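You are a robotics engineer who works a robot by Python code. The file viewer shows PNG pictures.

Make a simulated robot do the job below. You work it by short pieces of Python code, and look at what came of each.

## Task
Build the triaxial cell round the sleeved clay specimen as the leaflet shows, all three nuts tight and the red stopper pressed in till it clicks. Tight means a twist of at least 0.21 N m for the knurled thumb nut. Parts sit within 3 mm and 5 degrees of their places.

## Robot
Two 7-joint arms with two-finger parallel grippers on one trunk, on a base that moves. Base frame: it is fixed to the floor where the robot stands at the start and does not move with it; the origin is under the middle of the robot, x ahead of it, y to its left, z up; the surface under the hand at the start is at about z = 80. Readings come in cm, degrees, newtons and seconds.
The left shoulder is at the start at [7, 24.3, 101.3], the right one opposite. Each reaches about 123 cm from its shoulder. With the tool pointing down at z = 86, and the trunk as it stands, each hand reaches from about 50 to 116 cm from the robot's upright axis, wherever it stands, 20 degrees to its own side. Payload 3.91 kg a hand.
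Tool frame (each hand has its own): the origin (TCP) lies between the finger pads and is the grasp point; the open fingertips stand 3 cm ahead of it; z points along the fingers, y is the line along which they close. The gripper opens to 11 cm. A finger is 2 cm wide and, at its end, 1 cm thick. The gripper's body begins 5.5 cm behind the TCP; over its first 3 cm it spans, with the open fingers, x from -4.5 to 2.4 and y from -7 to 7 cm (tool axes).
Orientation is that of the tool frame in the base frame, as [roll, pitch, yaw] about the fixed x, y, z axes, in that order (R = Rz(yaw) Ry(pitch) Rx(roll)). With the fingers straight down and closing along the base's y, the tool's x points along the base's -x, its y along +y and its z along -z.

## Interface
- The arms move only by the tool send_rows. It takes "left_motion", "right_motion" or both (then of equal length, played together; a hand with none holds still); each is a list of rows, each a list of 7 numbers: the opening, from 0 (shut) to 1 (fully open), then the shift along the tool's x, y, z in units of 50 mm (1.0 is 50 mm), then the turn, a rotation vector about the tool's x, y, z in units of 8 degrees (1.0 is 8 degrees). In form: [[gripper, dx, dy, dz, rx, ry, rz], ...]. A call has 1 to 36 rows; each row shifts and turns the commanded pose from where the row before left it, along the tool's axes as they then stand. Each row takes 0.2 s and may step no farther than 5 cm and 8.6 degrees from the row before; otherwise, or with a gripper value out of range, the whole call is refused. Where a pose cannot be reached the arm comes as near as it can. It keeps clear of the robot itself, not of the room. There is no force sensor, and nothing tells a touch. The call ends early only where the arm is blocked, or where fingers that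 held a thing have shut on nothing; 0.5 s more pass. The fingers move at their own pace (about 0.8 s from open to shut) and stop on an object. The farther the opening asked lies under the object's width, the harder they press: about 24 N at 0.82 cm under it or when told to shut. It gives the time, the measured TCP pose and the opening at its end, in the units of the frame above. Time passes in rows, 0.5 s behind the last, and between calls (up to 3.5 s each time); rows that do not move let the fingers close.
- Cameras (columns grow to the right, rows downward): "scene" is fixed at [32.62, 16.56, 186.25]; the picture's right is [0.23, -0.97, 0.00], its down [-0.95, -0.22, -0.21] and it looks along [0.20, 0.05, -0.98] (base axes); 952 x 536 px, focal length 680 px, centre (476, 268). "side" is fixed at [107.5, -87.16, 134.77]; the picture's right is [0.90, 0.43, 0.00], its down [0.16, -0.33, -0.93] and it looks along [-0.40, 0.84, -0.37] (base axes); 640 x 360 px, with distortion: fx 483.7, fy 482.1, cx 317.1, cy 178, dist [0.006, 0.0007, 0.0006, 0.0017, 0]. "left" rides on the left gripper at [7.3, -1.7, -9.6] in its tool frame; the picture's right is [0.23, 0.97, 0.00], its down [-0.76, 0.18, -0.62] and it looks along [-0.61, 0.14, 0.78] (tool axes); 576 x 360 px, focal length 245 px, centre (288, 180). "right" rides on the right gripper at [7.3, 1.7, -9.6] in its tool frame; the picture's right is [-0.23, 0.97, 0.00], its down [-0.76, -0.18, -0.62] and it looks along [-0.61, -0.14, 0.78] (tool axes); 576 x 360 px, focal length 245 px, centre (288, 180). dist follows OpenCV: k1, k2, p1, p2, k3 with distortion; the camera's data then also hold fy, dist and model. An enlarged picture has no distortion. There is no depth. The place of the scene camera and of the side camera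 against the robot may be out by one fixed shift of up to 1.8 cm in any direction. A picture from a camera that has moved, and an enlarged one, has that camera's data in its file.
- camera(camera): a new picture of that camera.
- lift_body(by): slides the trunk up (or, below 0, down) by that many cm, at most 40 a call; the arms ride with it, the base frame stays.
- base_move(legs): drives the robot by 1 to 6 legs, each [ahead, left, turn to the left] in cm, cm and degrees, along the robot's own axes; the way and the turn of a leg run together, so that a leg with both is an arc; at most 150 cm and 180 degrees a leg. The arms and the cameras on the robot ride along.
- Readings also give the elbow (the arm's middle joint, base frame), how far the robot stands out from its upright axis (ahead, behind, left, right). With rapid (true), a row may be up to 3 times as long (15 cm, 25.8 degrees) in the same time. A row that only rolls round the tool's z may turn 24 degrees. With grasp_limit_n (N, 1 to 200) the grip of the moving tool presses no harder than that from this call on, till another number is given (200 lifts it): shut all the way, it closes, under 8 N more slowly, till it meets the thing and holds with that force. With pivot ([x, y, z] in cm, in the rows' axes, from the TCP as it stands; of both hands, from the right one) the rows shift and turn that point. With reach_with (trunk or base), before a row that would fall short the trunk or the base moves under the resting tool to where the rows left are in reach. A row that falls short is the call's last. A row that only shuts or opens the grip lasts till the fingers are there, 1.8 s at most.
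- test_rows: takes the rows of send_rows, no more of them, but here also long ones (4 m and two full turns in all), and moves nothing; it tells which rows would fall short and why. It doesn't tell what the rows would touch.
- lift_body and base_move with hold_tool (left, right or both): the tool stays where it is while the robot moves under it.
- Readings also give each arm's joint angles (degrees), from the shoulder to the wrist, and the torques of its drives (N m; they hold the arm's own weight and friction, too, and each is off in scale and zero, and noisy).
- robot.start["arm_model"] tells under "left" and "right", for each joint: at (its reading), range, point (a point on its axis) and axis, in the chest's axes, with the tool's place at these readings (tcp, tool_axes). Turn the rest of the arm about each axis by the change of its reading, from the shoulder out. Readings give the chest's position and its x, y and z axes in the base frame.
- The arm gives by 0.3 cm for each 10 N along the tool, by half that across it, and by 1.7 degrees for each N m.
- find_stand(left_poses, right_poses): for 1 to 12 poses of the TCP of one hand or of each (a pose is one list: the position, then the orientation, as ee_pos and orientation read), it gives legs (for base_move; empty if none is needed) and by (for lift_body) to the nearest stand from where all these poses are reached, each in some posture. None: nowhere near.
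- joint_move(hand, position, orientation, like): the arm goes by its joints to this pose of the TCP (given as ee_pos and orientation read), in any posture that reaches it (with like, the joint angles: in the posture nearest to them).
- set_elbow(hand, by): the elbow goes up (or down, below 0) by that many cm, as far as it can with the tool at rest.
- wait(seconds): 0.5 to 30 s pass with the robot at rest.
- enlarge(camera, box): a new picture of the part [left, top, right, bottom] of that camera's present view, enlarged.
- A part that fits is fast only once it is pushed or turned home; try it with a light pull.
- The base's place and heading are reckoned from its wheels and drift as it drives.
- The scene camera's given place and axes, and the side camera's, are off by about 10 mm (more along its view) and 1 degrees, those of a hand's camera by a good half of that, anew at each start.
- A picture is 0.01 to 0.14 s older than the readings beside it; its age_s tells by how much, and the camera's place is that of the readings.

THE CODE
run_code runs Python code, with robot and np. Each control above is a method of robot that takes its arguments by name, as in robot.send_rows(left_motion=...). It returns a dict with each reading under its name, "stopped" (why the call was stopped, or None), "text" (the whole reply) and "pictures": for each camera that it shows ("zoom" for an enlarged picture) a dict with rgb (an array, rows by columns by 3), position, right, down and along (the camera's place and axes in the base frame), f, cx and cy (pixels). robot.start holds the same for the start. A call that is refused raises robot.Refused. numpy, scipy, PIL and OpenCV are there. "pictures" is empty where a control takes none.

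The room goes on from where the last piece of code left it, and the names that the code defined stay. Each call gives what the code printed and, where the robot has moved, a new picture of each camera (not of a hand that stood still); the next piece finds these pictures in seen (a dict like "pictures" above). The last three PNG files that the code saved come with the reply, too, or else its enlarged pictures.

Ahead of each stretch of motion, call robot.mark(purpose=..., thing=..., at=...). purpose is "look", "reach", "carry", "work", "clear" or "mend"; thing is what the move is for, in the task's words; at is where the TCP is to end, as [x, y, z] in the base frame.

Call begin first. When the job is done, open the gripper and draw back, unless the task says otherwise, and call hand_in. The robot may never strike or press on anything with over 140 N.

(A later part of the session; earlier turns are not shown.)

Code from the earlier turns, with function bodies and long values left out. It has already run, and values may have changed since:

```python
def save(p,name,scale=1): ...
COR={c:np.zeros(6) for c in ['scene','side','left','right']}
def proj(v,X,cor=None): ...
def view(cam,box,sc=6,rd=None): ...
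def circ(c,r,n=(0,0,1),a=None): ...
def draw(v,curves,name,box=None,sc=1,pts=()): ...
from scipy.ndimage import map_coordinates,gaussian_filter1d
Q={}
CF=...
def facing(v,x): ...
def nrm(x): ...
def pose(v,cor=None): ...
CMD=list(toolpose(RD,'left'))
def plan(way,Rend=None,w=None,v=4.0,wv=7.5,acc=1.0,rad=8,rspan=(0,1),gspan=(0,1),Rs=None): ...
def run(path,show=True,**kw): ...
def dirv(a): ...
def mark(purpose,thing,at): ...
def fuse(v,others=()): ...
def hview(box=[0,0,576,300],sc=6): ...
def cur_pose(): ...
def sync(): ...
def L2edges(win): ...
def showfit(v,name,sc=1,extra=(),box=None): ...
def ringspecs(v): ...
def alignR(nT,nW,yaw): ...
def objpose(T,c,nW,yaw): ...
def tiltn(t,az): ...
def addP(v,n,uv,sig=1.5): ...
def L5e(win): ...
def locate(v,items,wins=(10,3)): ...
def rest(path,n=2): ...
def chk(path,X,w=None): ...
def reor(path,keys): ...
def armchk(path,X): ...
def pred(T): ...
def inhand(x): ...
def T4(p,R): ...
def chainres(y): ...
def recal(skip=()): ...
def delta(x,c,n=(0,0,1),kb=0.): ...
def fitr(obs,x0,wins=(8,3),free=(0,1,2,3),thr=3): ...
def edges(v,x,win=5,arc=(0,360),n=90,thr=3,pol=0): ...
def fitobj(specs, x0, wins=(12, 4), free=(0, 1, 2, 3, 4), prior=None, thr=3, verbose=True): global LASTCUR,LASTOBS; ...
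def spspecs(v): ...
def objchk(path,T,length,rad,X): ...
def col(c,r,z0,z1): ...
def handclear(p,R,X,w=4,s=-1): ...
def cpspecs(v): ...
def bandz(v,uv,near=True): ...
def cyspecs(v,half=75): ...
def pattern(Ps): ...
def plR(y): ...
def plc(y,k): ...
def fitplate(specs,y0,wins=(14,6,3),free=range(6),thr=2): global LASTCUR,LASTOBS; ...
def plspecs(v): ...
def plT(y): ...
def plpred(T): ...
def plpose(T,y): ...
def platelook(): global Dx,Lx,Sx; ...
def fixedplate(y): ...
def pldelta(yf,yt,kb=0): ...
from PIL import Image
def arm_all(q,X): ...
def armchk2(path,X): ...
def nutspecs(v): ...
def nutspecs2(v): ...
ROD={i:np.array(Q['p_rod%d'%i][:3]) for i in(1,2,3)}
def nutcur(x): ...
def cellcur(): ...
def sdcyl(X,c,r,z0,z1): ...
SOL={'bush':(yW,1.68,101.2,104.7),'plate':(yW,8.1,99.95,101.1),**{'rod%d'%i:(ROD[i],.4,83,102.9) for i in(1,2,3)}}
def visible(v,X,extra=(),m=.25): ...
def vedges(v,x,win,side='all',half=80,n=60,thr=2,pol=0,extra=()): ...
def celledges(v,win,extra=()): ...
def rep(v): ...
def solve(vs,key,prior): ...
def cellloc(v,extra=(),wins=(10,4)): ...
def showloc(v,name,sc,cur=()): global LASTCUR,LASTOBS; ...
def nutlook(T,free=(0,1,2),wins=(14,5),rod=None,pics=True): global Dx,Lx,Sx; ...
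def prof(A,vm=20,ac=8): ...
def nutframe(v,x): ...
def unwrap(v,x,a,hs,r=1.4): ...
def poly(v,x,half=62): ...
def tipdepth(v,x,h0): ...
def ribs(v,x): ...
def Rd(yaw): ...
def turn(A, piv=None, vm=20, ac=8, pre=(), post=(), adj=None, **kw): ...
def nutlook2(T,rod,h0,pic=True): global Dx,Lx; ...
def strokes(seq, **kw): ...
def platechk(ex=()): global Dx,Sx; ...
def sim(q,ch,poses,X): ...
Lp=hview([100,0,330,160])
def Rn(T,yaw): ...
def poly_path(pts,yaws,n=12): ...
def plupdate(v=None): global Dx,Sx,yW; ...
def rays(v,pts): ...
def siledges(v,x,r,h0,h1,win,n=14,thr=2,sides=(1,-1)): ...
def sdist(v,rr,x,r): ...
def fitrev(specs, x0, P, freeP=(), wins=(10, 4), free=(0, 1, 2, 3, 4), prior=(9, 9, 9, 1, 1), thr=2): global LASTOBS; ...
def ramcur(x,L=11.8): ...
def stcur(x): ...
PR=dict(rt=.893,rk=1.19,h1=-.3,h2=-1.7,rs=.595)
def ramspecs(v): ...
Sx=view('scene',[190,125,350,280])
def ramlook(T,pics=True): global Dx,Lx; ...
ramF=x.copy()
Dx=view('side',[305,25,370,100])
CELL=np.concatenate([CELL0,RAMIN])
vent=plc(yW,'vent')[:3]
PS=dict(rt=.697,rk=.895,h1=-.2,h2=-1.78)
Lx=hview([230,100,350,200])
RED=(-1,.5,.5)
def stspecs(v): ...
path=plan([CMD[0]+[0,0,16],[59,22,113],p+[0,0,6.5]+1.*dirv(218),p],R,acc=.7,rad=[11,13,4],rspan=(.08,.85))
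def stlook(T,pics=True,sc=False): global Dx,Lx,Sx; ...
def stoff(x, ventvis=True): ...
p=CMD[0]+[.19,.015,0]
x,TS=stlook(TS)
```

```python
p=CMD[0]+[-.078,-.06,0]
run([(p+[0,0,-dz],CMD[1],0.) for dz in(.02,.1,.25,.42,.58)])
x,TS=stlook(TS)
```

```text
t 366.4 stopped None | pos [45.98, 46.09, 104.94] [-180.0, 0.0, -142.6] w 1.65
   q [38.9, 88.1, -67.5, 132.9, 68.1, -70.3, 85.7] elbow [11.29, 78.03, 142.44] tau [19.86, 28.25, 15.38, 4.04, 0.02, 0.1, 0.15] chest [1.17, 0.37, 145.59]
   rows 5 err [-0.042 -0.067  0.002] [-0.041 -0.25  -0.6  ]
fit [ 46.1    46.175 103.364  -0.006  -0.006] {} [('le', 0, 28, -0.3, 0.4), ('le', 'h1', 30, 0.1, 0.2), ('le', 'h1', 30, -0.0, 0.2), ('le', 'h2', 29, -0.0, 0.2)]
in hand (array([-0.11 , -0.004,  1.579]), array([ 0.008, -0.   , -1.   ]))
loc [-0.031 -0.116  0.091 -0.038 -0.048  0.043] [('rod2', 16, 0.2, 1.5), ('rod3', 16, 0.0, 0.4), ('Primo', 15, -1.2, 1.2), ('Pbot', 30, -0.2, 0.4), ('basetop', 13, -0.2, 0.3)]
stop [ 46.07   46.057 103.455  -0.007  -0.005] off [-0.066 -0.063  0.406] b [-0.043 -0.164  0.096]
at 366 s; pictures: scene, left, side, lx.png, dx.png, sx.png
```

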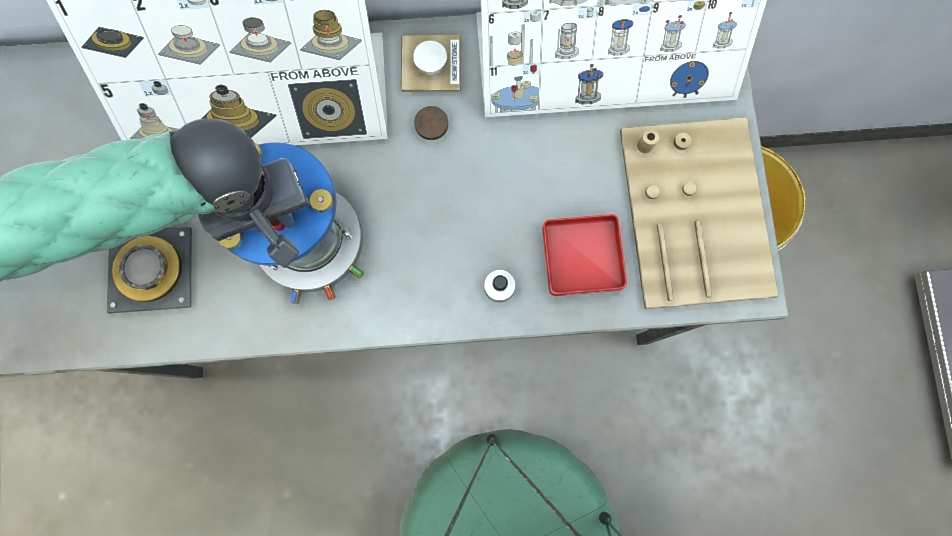

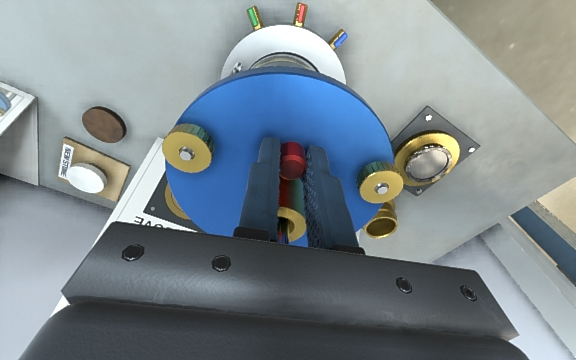

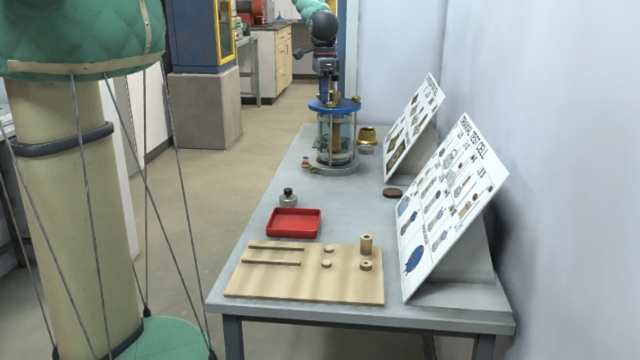

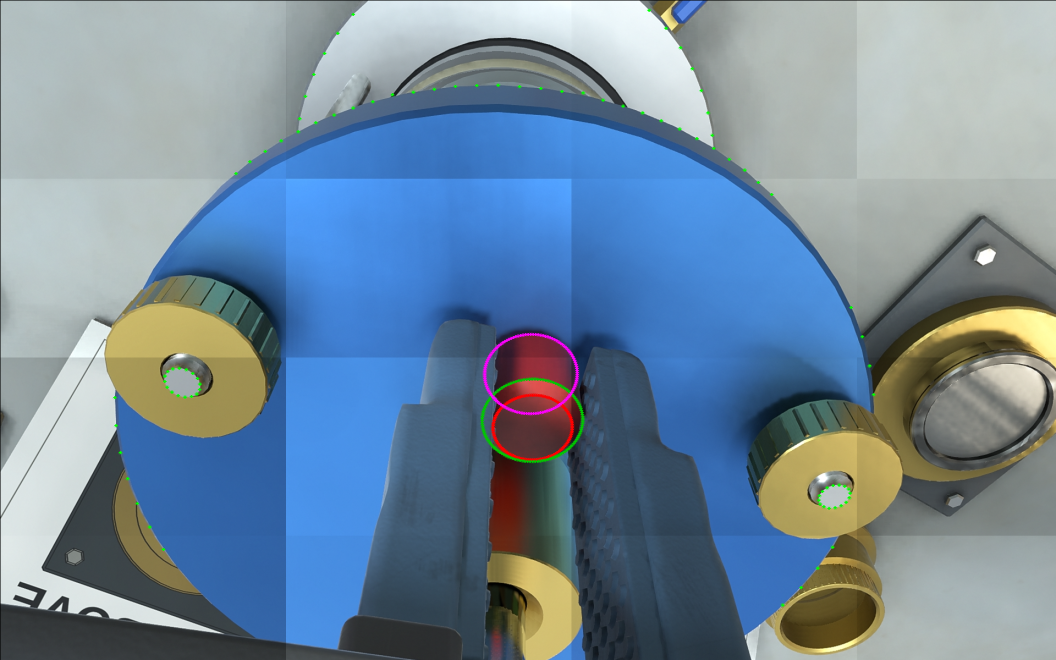

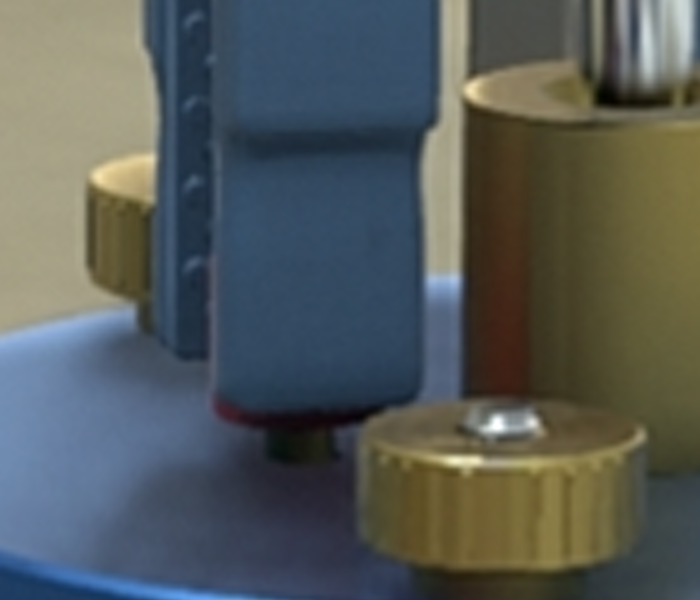

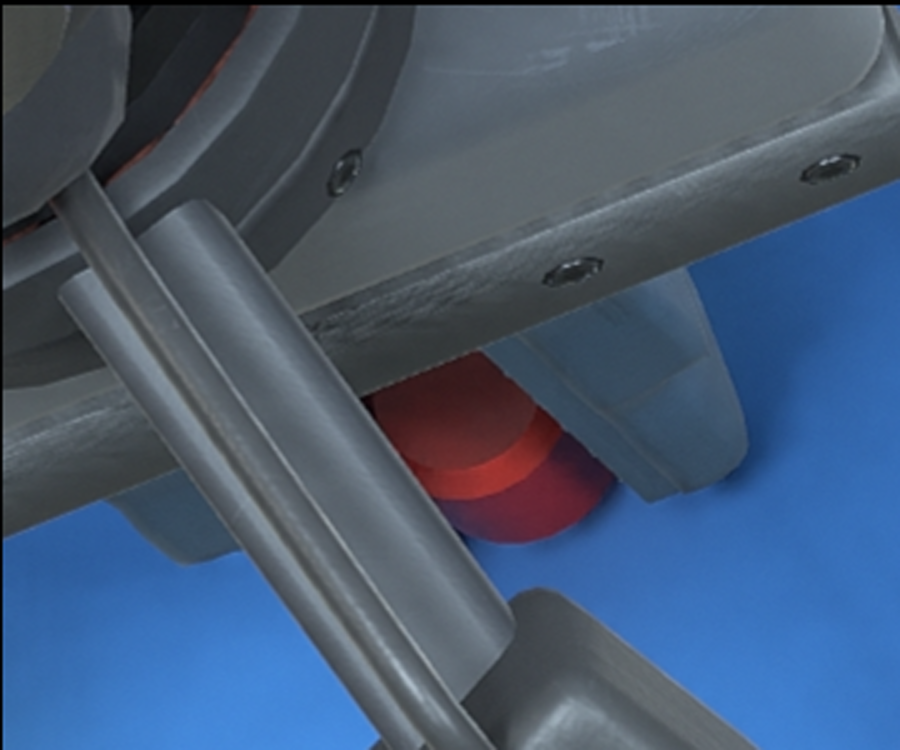

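```python
p=CMD[0]+[.04,.03,0]
mark('work','red stopper',p-[0,0,.42])
run([(p+[0,0,-dz],CMD[1],0.) for dz in(.2,.42,.62,.8,.96)])
x,TS=stlook(TS)
```

```text
t 367.6 stopped None | pos [46.02, 46.21, 104.64] [180.0, -0.3, -142.4] w 1.65
   q [38.6, 87.8, -67.6, 132.3, 68.1, -70.1, 85.5] elbow [11.43, 78.2, 142.01] tau [16.14, 26.82, 11.09, 0.38, -0.51, -0.12, 0.13] chest [0.98, 0.43, 145.56]
   rows 5 err [-0.042  0.023  0.662] [-0.225 -0.013 -0.4  ]
fit [ 46.179  46.24  103.074  -0.002  -0.007] {} [('le', 0, 28, -0.3, 0.5), ('le', 'h1', 30, 0.0, 0.2), ('le', 'h1', 30, -0.0, 0.2), ('le', 'h2', 30, 0.0, 0.2)]
in hand (array([-0.12 , -0.003,  1.597]), array([ 0.009, -0.004, -1.   ]))
loc [ 0.051  0.072 -0.061 -0.34   0.297 -0.631] [('rod2', 7, 0.4, 0.7), ('rod3', 9, 1.4, 2.1), ('Primo', 10, -0.6, 1.9), ('Pbot', 10, 0.4, 1.2), ('basetop', 13, -0.2, 0.3)]
stop [ 46.223  46.302 103.013   0.003  -0.001] off [ 0.086  0.181 -0.036] b [0.076 0.057 0.633]
at 368 s; pictures: scene, left, side, lx.png, dx.png, sx.png
```

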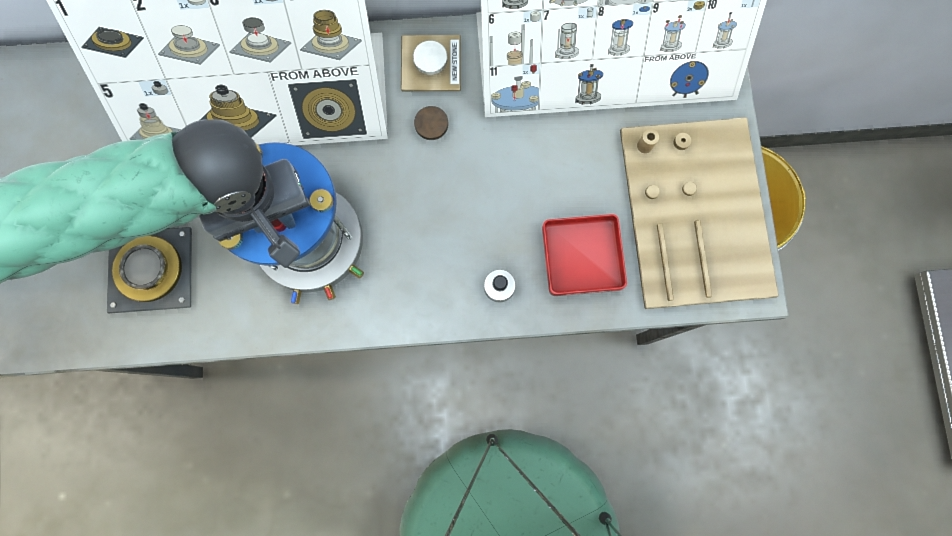

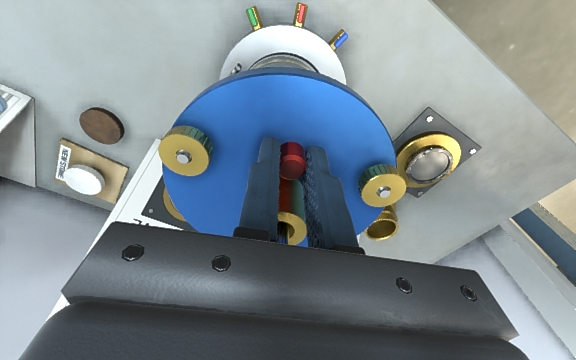

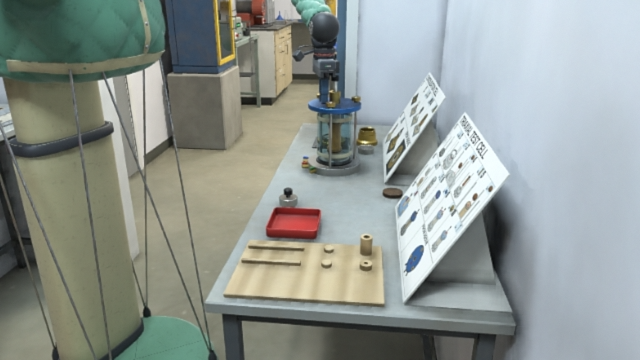

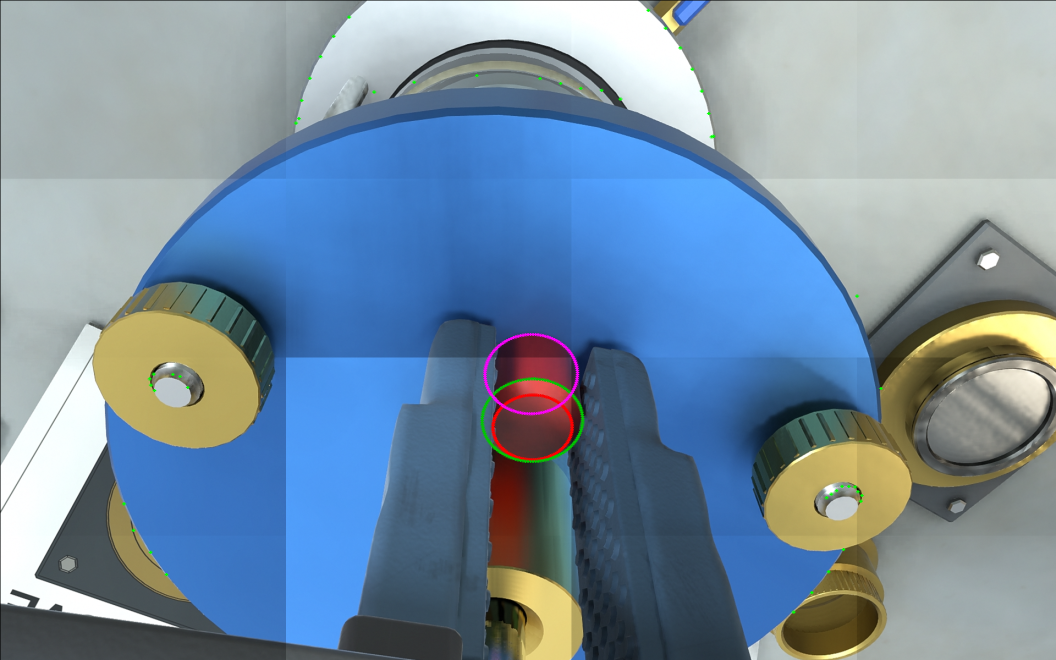

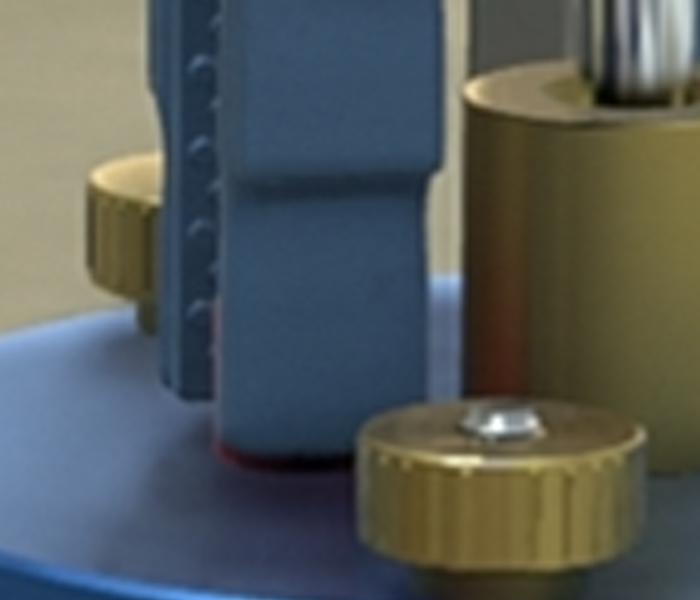

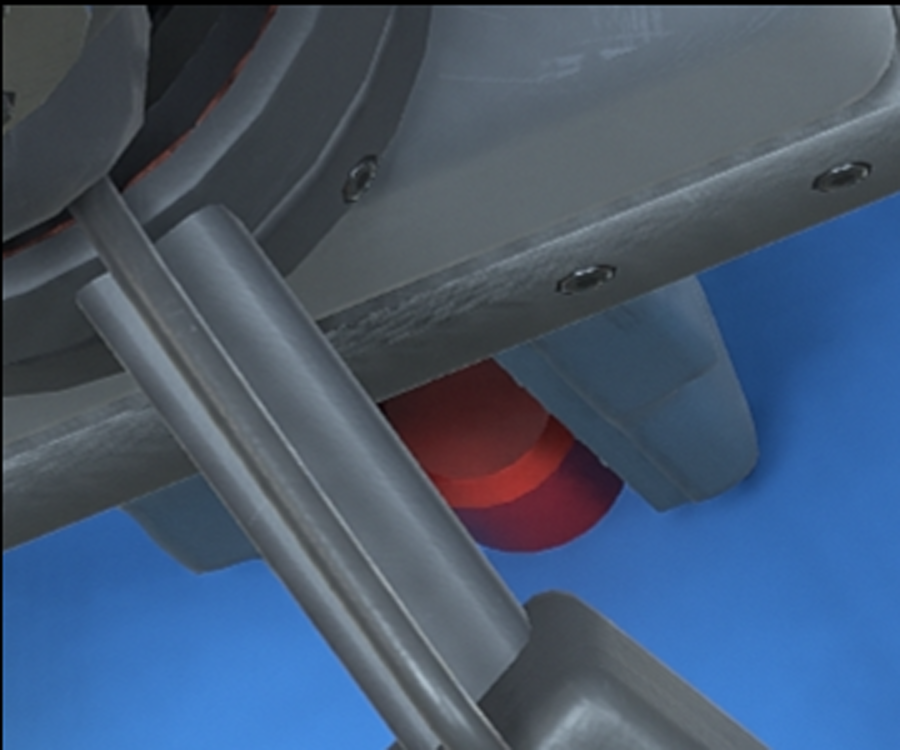

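```python
COR[Lx['key']][:]=0; cellloc(Lx,[(x,.95,x[2]-1.8,x[2])],wins=(26,10,4)); x0s=pred(TS); print(x0s,'b',cur_pose()[0]-CMD[0],CMD[0])
def scst(x): return fitrev([('c',Sx,0,'rt','near',45,0),('c',Sx,'h1','rk','near',40,0),('c',Sx,'h2','rk','near',50,RED)],np.r_[vent[:2],x[2],0,0],PS,wins=(12,6),free=(0,1,2),prior=(.005,.005,1,1,1),thr=1)[0]
s0=scst(x0s); D0,S0=Dx,Sx
def stlook(T,pics=True,sc=False):
    global Lx,Dx,Sx
    Lx=hview([130,40,450,240]); x,_=fitrev(stspecs(Lx),pred(T),PS,wins=(10,4),thr=.6,prior=(9,9,9,.01,.01)); T=inhand(x)
    cellloc(Lx,[(x,.95,x[2]-1.8,x[2]),(x,.45,x[2]-2.8,x[2])],wins=(26,10,4)); x=pred(T); print('stop',x,'off',x[:3]-vent-[0,0,1.8],'b',cur_pose()[0]-CMD[0])
    Dx=view('side',[300,60,370,130]); Sx=view('scene',[245,195,305,245])
    if pics:
        showloc(Lx,'lx.png',.55,stcur(x)); c=proj(Dx,vent); draw(Dx,[],'dx.png',sc=5,box=[c[0]-60,c[1]-90,c[0]+80,c[1]+30]); draw(Sx,[],'sx.png',sc=2.5)
    return x,T
p=CMD[0].copy()
run([(p+[0,0,dz],CMD[1],0.) for dz in(.3,.52,.65,.72)])
x,TS=stlook(TS); s1=scst(x)
```

```text
loc [-0.058 -0.111 -0.071  0.032 -0.021 -0.048] [('rod2', 16, 0.0, 1.0), ('rod3', 16, 0.1, 0.2), ('Primo', 14, -1.0, 1.2), ('Pbot', 29, -0.3, 0.5), ('basetop', 13, 0.1, 0.3)]
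[ 46.122  46.13  103.003  -0.002  -0.007] b [-0.034 -0.126  0.622] [ 46.062  46.187 103.978]
fit [ 46.132  46.122 103.046   0.      0.   ] {} [('sc', 0, 26, 0.0, 0.0), ('sc', 'h1', 27, 0.3, 0.3), ('sc', 'h2', 23, -0.3, 0.3)]
t 368.5 stopped None | pos [46.03, 46.22, 104.64] [-179.9, -0.3, -142.6] w 1.65
   q [38.5, 88.0, -67.5, 132.5, 68.1, -69.9, 85.5] elbow [11.23, 78.39, 142.28] tau [21.71, 31.52, 17.2, 2.37, -0.65, 0.06, 0.09] chest [1.03, 0.31, 145.63]
   rows 4 err [-0.032  0.033 -0.058] [-0.304 -0.074 -0.599]
fit [ 46.188  46.245 103.078  -0.001  -0.006] {} [('le', 0, 28, -0.3, 0.5), ('le', 'h1', 30, 0.1, 0.2), ('le', 'h1', 29, -0.0, 0.2), ('le', 'h2', 30, -0.0, 0.2)]
in hand (array([-0.119, -0.005,  1.597]), array([ 0.009, -0.005, -1.   ]))
loc [-0.066 -0.11  -0.076 -0.029 -0.026  0.013] [('rod2', 16, -0.0, 0.9), ('rod3', 16, 0.1, 0.2), ('Primo', 13, -1.0, 1.7), ('Pbot', 29, -0.3, 0.6), ('basetop', 13, 0.2, 0.3)]
stop [ 46.122  46.134 103.003  -0.001  -0.005] off [-0.014  0.014 -0.046] b [-0.034 -0.115 -0.098]
fit [ 46.129  46.122 103.061   0.      0.   ] {} [('sc', 0, 24, 0.0, 0.1), ('sc', 'h1', 28, 0.3, 0.3), ('sc', 'h2', 23, -0.2, 0.2)]
at 369 s; pictures: scene, side, lx.png, dx.png, sx.png
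```

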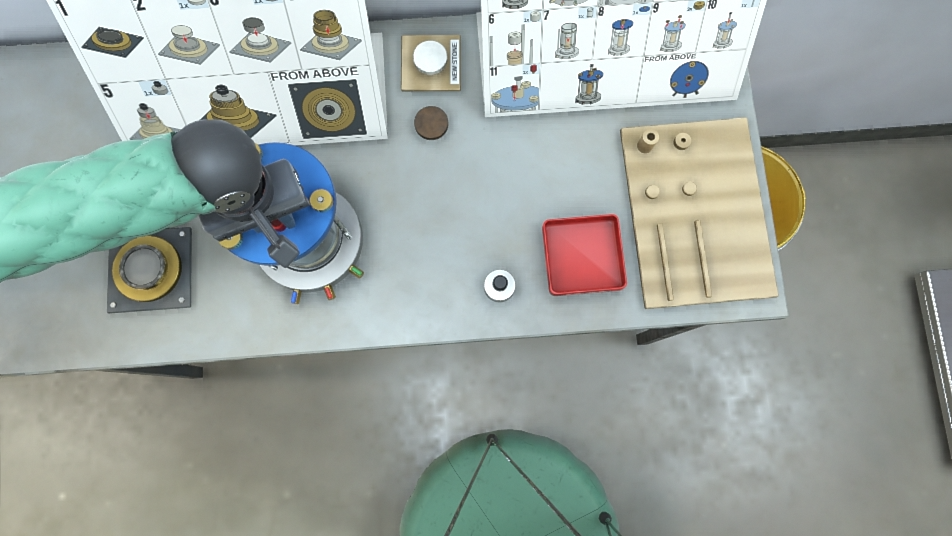

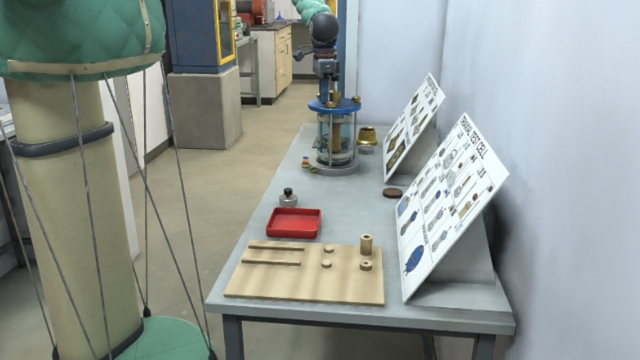

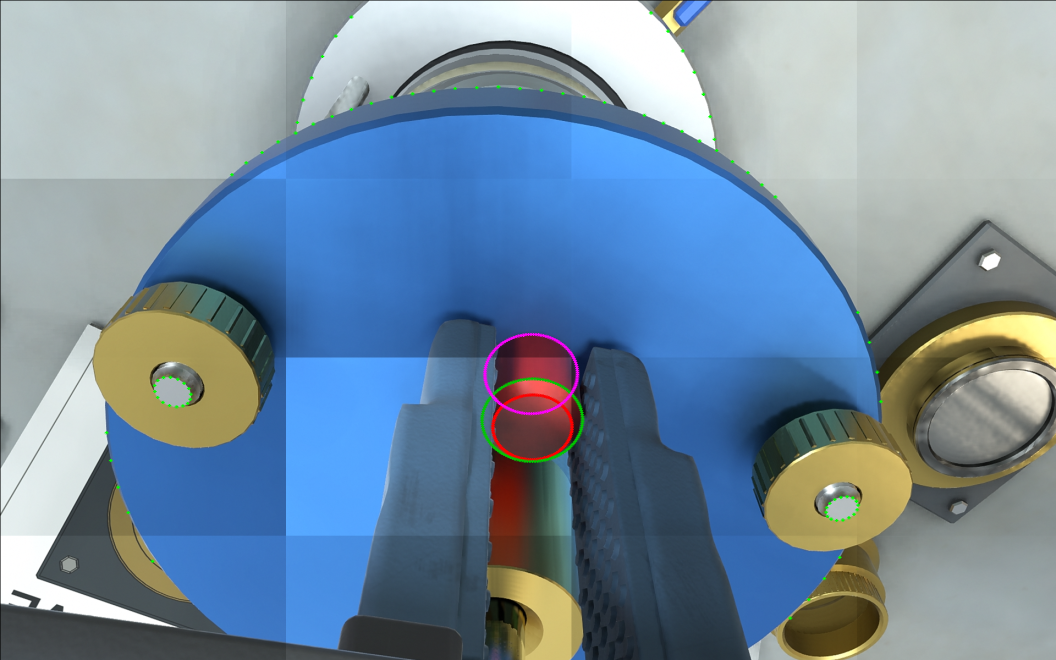

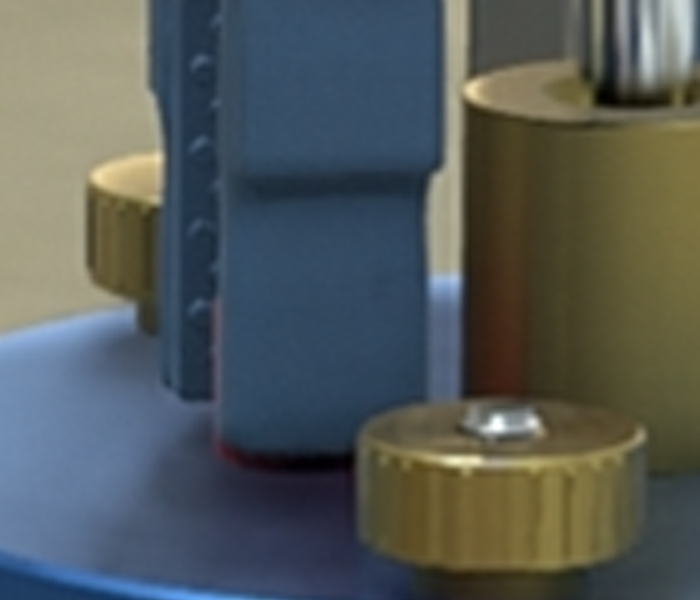

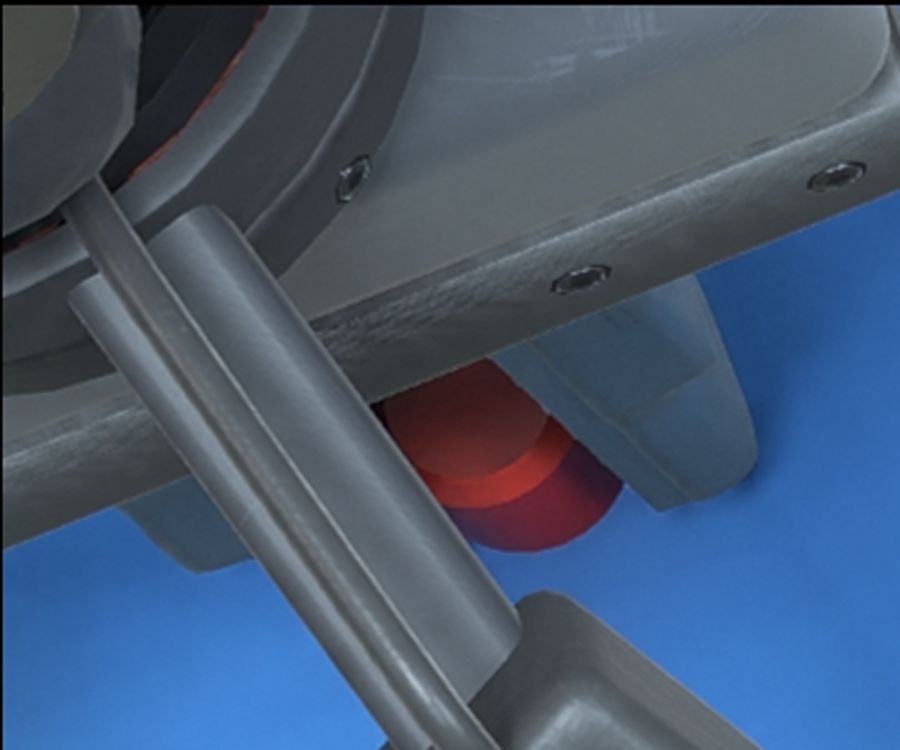

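```python
p=CMD[0].copy()
run([(p+[0,0,dz],CMD[1],0.) for dz in(.07,.13)])
x,TS=stlook(TS,False); s1=scst(x); c=proj(Dx,vent); draw(Dx,[],'dx.png',sc=5,box=[c[0]-60,c[1]-90,c[0]+80,c[1]+30])
```

```text
t 369.1 stopped None | pos [46.03, 46.22, 104.64] [-179.8, -0.3, -142.5] w 1.65
   q [38.5, 87.9, -67.5, 132.6, 68.0, -70.1, 85.6] elbow [11.27, 78.16, 142.34] tau [22.37, 30.21, 18.52, 3.9, -0.07, 0.11, 0.07] chest [1.04, 0.49, 145.6]
   rows 2 err [-0.032  0.033 -0.188] [-0.383 -0.135 -0.499]
fit [ 46.188  46.241 103.08   -0.002  -0.006] {} [('le', 0, 28, -0.4, 0.4), ('le', 'h1', 30, 0.1, 0.2), ('le', 'h1', 29, -0.0, 0.2), ('le', 'h2', 30, -0.0, 0.2)]
in hand (array([-0.118, -0.005,  1.594]), array([ 0.009, -0.006, -1.   ]))
loc [-0.065 -0.111 -0.072  0.027  0.034 -0.014] [('rod2', 15, 0.2, 1.0), ('rod3', 16, 0.0, 0.2), ('Primo', 13, -1.0, 1.3), ('Pbot', 29, -0.3, 0.5), ('basetop', 13, 0.1, 0.3)]
stop [ 46.122  46.13  103.008  -0.001  -0.006] off [-0.014  0.01  -0.041] b [-0.032 -0.119 -0.226]
fit [ 46.132  46.122 103.058   0.      0.   ] {} [('sc', 0, 27, -0.0, 0.1), ('sc', 'h1', 29, 0.2, 0.3), ('sc', 'h2', 23, -0.3, 0.3)]
at 369 s; pictures: scene, side, dx.png
```

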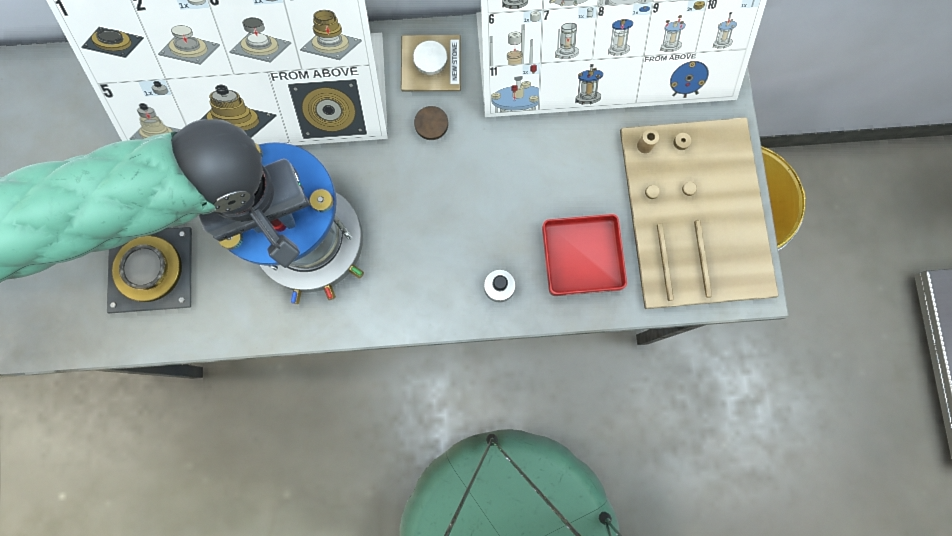

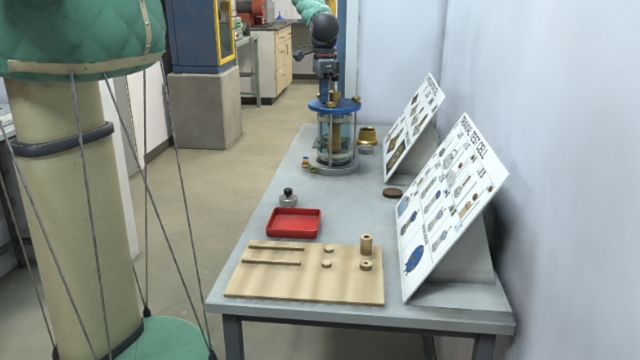

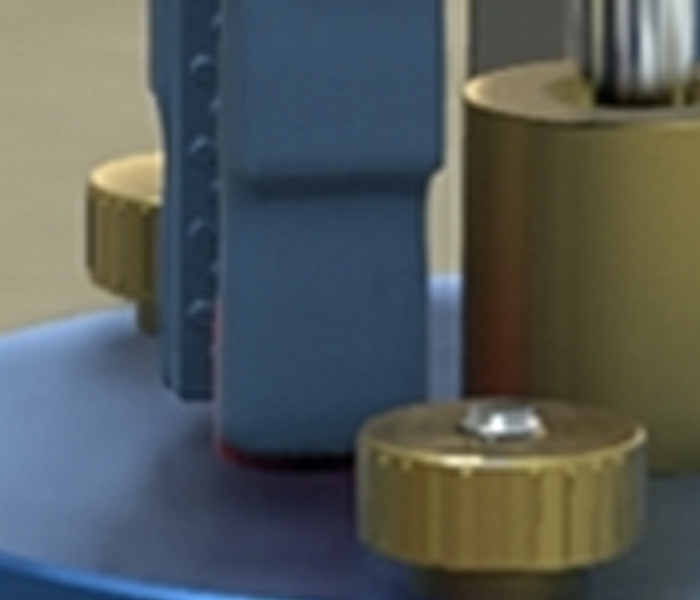

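```python
end=np.array([42.5,51,123.])
mark('clear','red stopper',end)
p=CMD[0]+[0,0,-.26]
run([(p,CMD[1],0.),(p,CMD[1],3.4/11)])
path=plan([CMD[0]+[0,0,11]+1.6*dirv(218),end],None,8,rad=[4],gspan=(.62,1))
print(chk(path,CELL),chk(path[2:],CELL),armchk2(path,CELL),len(path))
assert chk(path[2:],CELL)[0]>.9
run(path)
SOL['stop']=(vent,.92,101.2,103.05)
Df_=view('side',[295,60,385,185]); Sf_=view('scene',[190,125,380,315]); Lf_=hview([170,20,420,220])
save(Df_,'df.png',1.6); save(Sf_,'sf.png',.9); save(Lf_,'lf.png',.7)
```

```text
t 370.0 stopped None | pos [45.99, 46.11, 104.43] [-179.8, 0.2, -142.6] w 3.37
   q [38.4, 87.9, -67.5, 132.6, 67.6, -69.8, 85.8] elbow [11.27, 78.16, 142.34] tau [19.15, 29.05, 15.62, 3.28, -0.12, 0.24, 0.14] chest [1.23, 0.28, 145.53]
   rows 2 err [-0.072 -0.077 -0.138] [-0.077 -0.53  -0.6  ]
(0.66, 'box') (1.9, 'fing') (np.float64(9.9), array([ 48., 105., -58., 139.,  90., -77.,  75.]), array([  2.,  78., 153.])) 10
t 372.2 stopped None | pos [42.58, 51.13, 122.91] [179.8, -0.1, -142.6] w 7.95
   q [50.7, 103.4, -60.3, 139.0, 88.5, -77.9, 75.5] elbow [0.97, 77.37, 152.89] tau [13.48, 23.98, 15.76, -2.22, 0.07, 0.1, 0.11] chest [1.04, 0.33, 145.52]
   rows 10 err [ 0.08  0.13 -0.09] [ 0.056 -0.048 -0.6  ]
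at 372 s; pictures: scene, left, side, df.png, sf.png, lf.png
```

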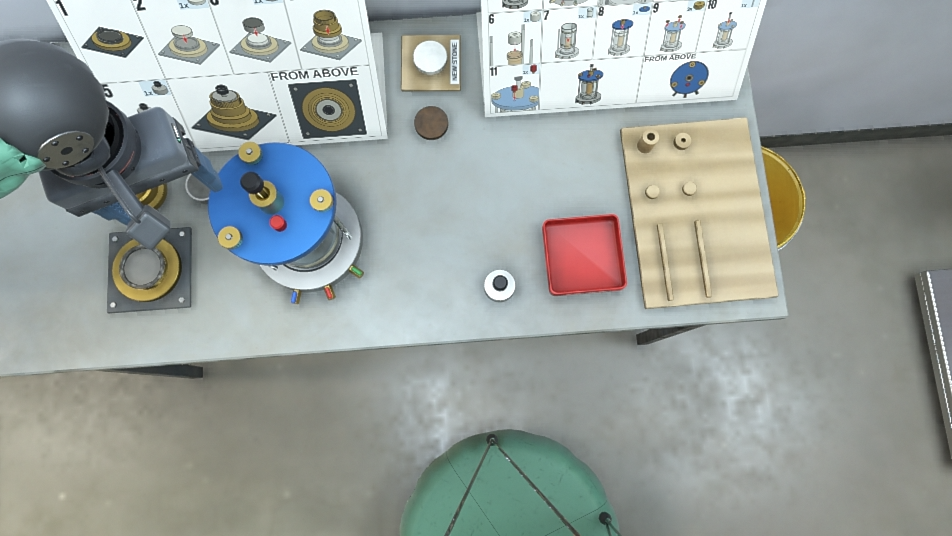

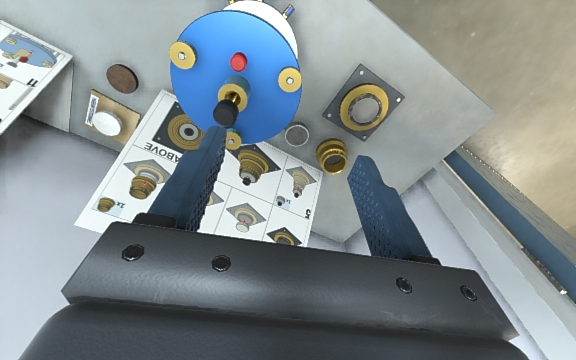

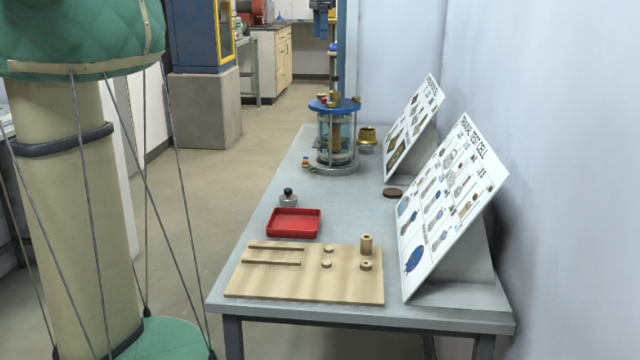

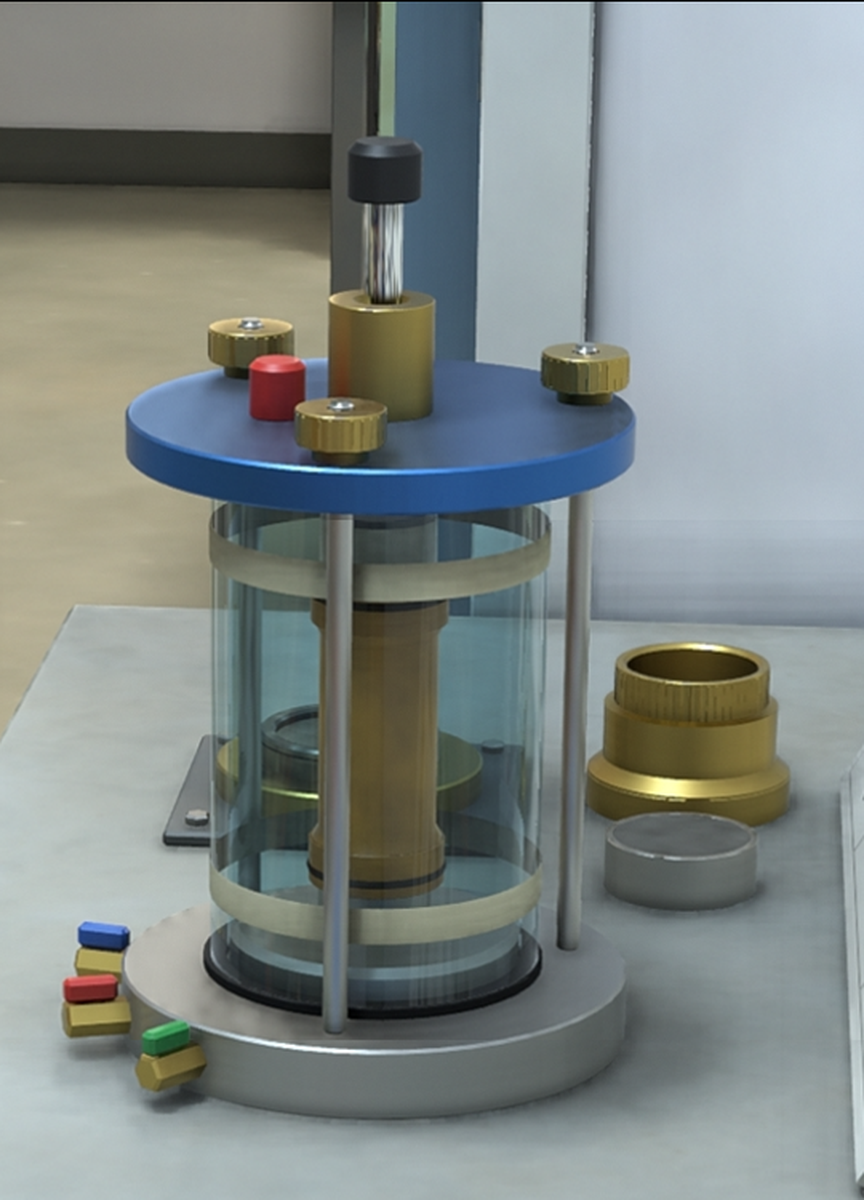

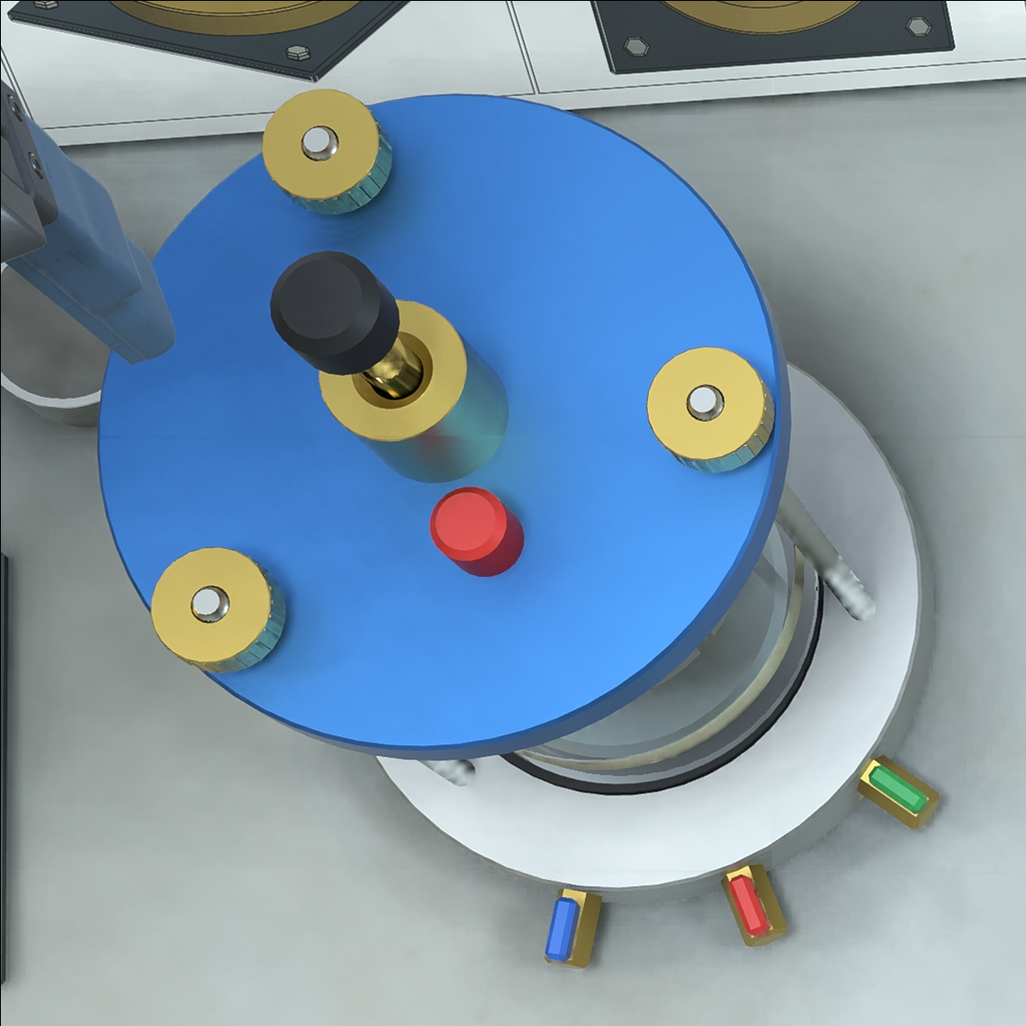

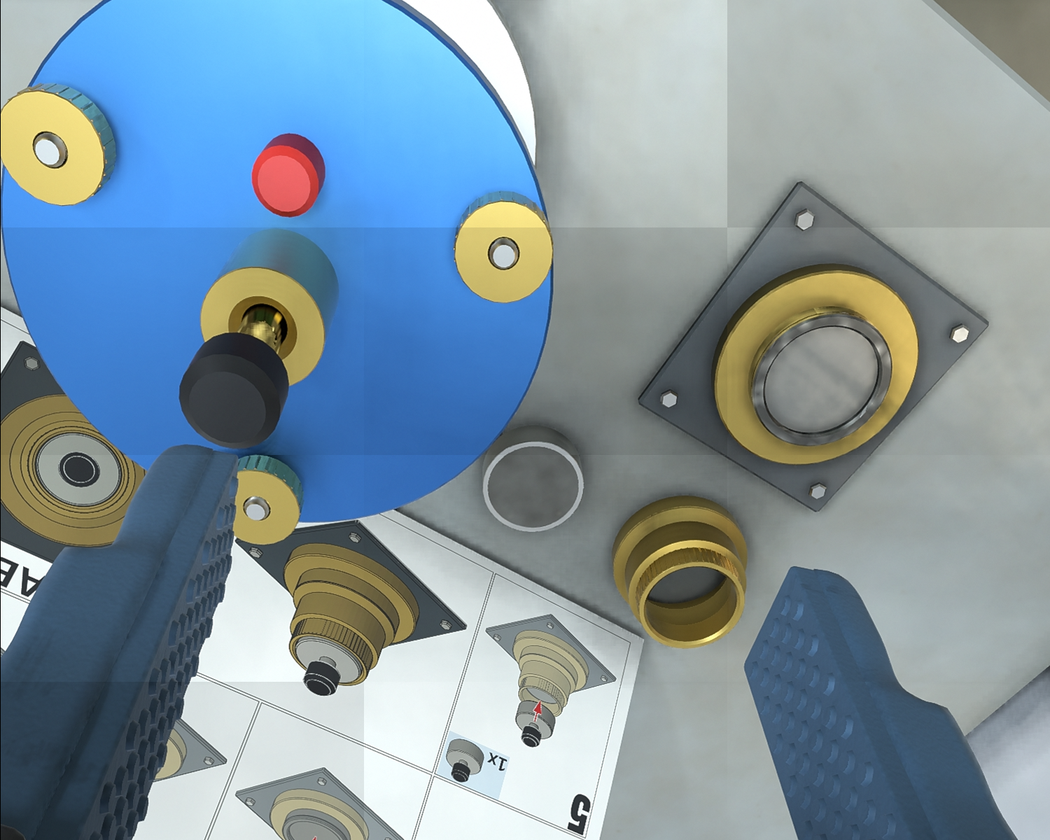

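```python
plupdate()
PS['h2']=-1.8
fitrev([('c',Sf_,0,'rt','all',0,0),('c',Sf_,'h2','rk','near',80,RED),('c',Sf_,'h1','rk','far',80,RED),('c',Df_,'h2','rk','near',70,RED),('c',Df_,0,'rt','far',60,RED),('s',Df_,'rk',-.4,-1.3,(1,-1))],np.r_[vent+[0,0,1.8],0,0],PS,wins=(10,6))
fitrev([('c',Sf_,0,'rt','all',0,0),('c',Sf_,'h1','rk','far',85,0),('c',Sf_,'h2','rk','near',85,0),('c',Df_,0,'rt','far',50,0),('c',Df_,'h2','rk','near',85,0),('s',Df_,'rk',-.5,-1.5,(1,-1)),('s',Df_,'rs',-2.3,-4.4,(1,-1))],ramF,PR,wins=(10,6))
for i in(1,2,3):
    xx=fitobj([(Sf_,0,1.378,'far',85,0),(Sf_,-1.1,1.39,'near',70,0),(Df_,0,1.378,'far',70,0),(Df_,-1.6,.88,'near',50,0)],np.r_[ROD[i]-[0,0,.2],0,0],wins=(10,6),free=(0,1,2),verbose=False); print('nut',i,xx[:3]-ROD[i])
fitr([(Sf_,(170,300))],CF['basetop'](Q)[:4],wins=(4,3),free=(0,1)); print(CF['basetop'](Q))
a=robot.start['pictures']['scene']['rgb']; b=robot.camera(camera='scene')['pictures']['scene']['rgb']
Image.fromarray(np.vstack([a,b]).astype(np.uint8)).save('cmp.png')
```

```text
[ 48.813  48.22  101.253   0.004   0.002  37.942]
[ 48.813  48.219 101.253   0.003   0.001  37.942]
[('Pbush', 10, -0.1, 0.2), ('rod1', 16, 0.0, 0.3), ('rod2', 16, 0.2, 0.2), ('rod3', 16, 0.2, 0.2), ('Primo', 33, -0.3, 0.3), ('Pbot', 29, -0.3, 0.3)] [('Primo', 23, 0.5, 0.7), ('Pbot', 30, -0.0, 0.5)]
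fit [ 46.122  46.13  103.047  -0.007  -0.009] {} [('sc', 0, 30, -0.0, 0.0), ('sc', 'h2', 30, -0.2, 0.2), ('sc', 'h1', 30, -0.3, 0.3), ('si', 'h2', 23, -0.5, 0.5), ('si', 0, 30, -0.3, 0.3), ('si', 'rk', 28, -0.5, 0.5)]
fit [ 48.855  48.256 109.79    0.009  -0.001] {} [('sc', 0, 27, 0.2, 0.3), ('sc', 'h1', 30, 0.2, 0.2), ('sc', 'h2', 30, -0.1, 0.2), ('si', 0, 23, 0.2, 0.2), ('si', 'h2', 30, 0.8, 1.0), ('si', 'rk', 28, -1.0, 1.0), ('si', 'rs', 25, 0.3, 0.3)]
nut 1 [-0.003 -0.024 -0.193]
nut 2 [ 0.009  0.004 -0.291]
nut 3 [-0.004 -0.031 -0.191]
[48.817 48.254 82.414  8.389] [(40, 0.23)]
[48.821 48.257 82.414  8.389  0.     0.   ]
at 372 s; pictures: cmp.png
```

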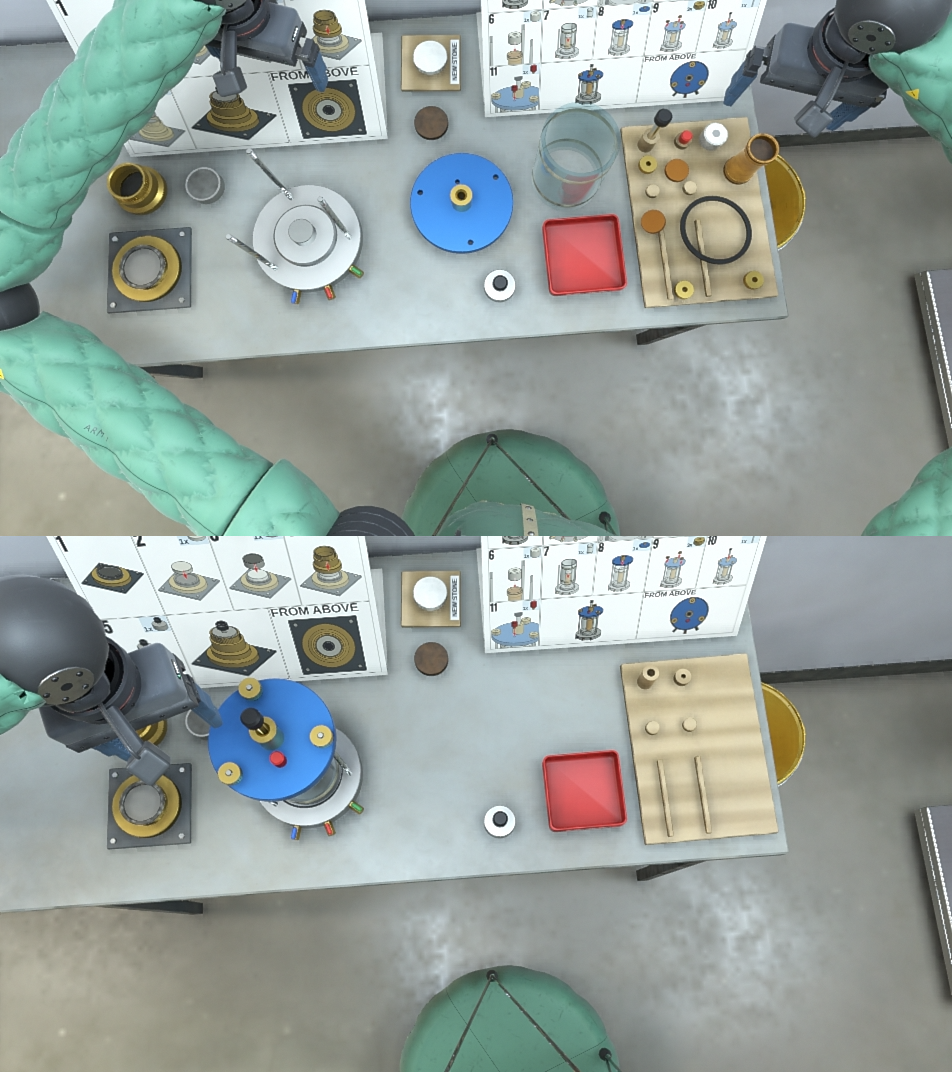

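```python
def ribw(v,i):
    xx=fitobj([(v,0,1.378,'far',75,0),(v,-1.1,1.376,'near',50,0)],np.r_[ROD[i]-[0,0,.23],0,0],wins=(10,4),free=(0,1),verbose=False)
    f=facing(v,np.r_[xx[:3],1.4,0,0]); a=f+np.arange(-41.5,41.5,.1); U=unwrap(v,xx,a,np.arange(-.09,-.14,-.01)).mean(0); s=U[:,0]+U[:,1]
    s=s-gaussian_filter1d(s,70); z=np.mean(s*np.exp(26j*np.radians(a))); return round(float(np.degrees(np.angle(z))/26%(360/26)),2),round(float(abs(z)),1)
cellloc(Lf_,wins=(20,8,4))
print('rod2 (was 2.3)',ribw(Lx,2),ribw(Sf_,2)); print('rod3 (was 11.3)',ribw(Lx,3),ribw(Sf_,3)); print('rod1 (was 3.9)',ribw(Lf_,1),ribw(Sf_,1))
```

```text
loc [ 0.065 -0.18   0.021 -0.058 -0.04   0.034] [('Pbush', 10, -0.4, 0.7), ('rod1', 7, -0.4, 0.4), ('rod2', 16, 0.1, 0.7), ('rod3', 13, 0.3, 0.3), ('Primo', 31, -0.1, 0.4), ('Pbot', 15, -0.1, 0.2), ('basetop', 7, -0.0, 0.1)]
rod2 (was 2.3) (3.84, 9.3) (4.39, 4.3)
rod3 (was 11.3) (10.73, 21.9) (11.1, 14.5)
rod1 (was 3.9) (4.29, 17.8) (3.79, 15.7)
at 372 s; pictures: none, as the robot has not moved
```

```python
def polyw(v,i,half=85):
    xx=fitobj([(v,0,1.378,'far',75,0),(v,-1.1,1.376,'near',50,0)],np.r_[ROD[i]-[0,0,.23],0,0],wins=(10,4),free=(0,1,2),verbose=False)
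    A,D=poly(v,xx,half); z2=np.mean(D*np.exp(24j*np.radians(A))); return round(float(np.degrees(np.angle(z2))/24%15),2),round(float(abs(z2)),2),xx
Lg2=hview([150,25,230,90])
ims=[]
for n,v in(('t214',Lp),('t369',Lx),('now',Lg2)):
    o=polyw(v,2,62); print(n,'poly (was 2.4)',o[:2],'ribs',ribw(v,2))
    f=facing(v,np.r_[o[2][:3],1.4,0,0]); a0=np.round((f-45-2.3)/(360/26))*(360/26)+2.3; a=a0+np.arange(0,90,.1)
    U=np.clip(unwrap(v,o[2],a,np.arange(.15,-.8,-.005))*1.3,0,255).astype(np.uint8)
    for j in range(7): U[120:,min(899,int(j*3600/26))]=(255,0,0)
    ims.append(U)
Image.fromarray(np.vstack(ims)).save('u.png')
```

```text
t214 poly (was 2.4) (3.11, 0.17) ribs (2.63, 19.2)
t369 poly (was 2.4) (2.65, 0.21) ribs (3.84, 9.3)
now poly (was 2.4) (1.99, 0.12) ribs (1.74, 3.1)
at 372 s; pictures: u.png
```

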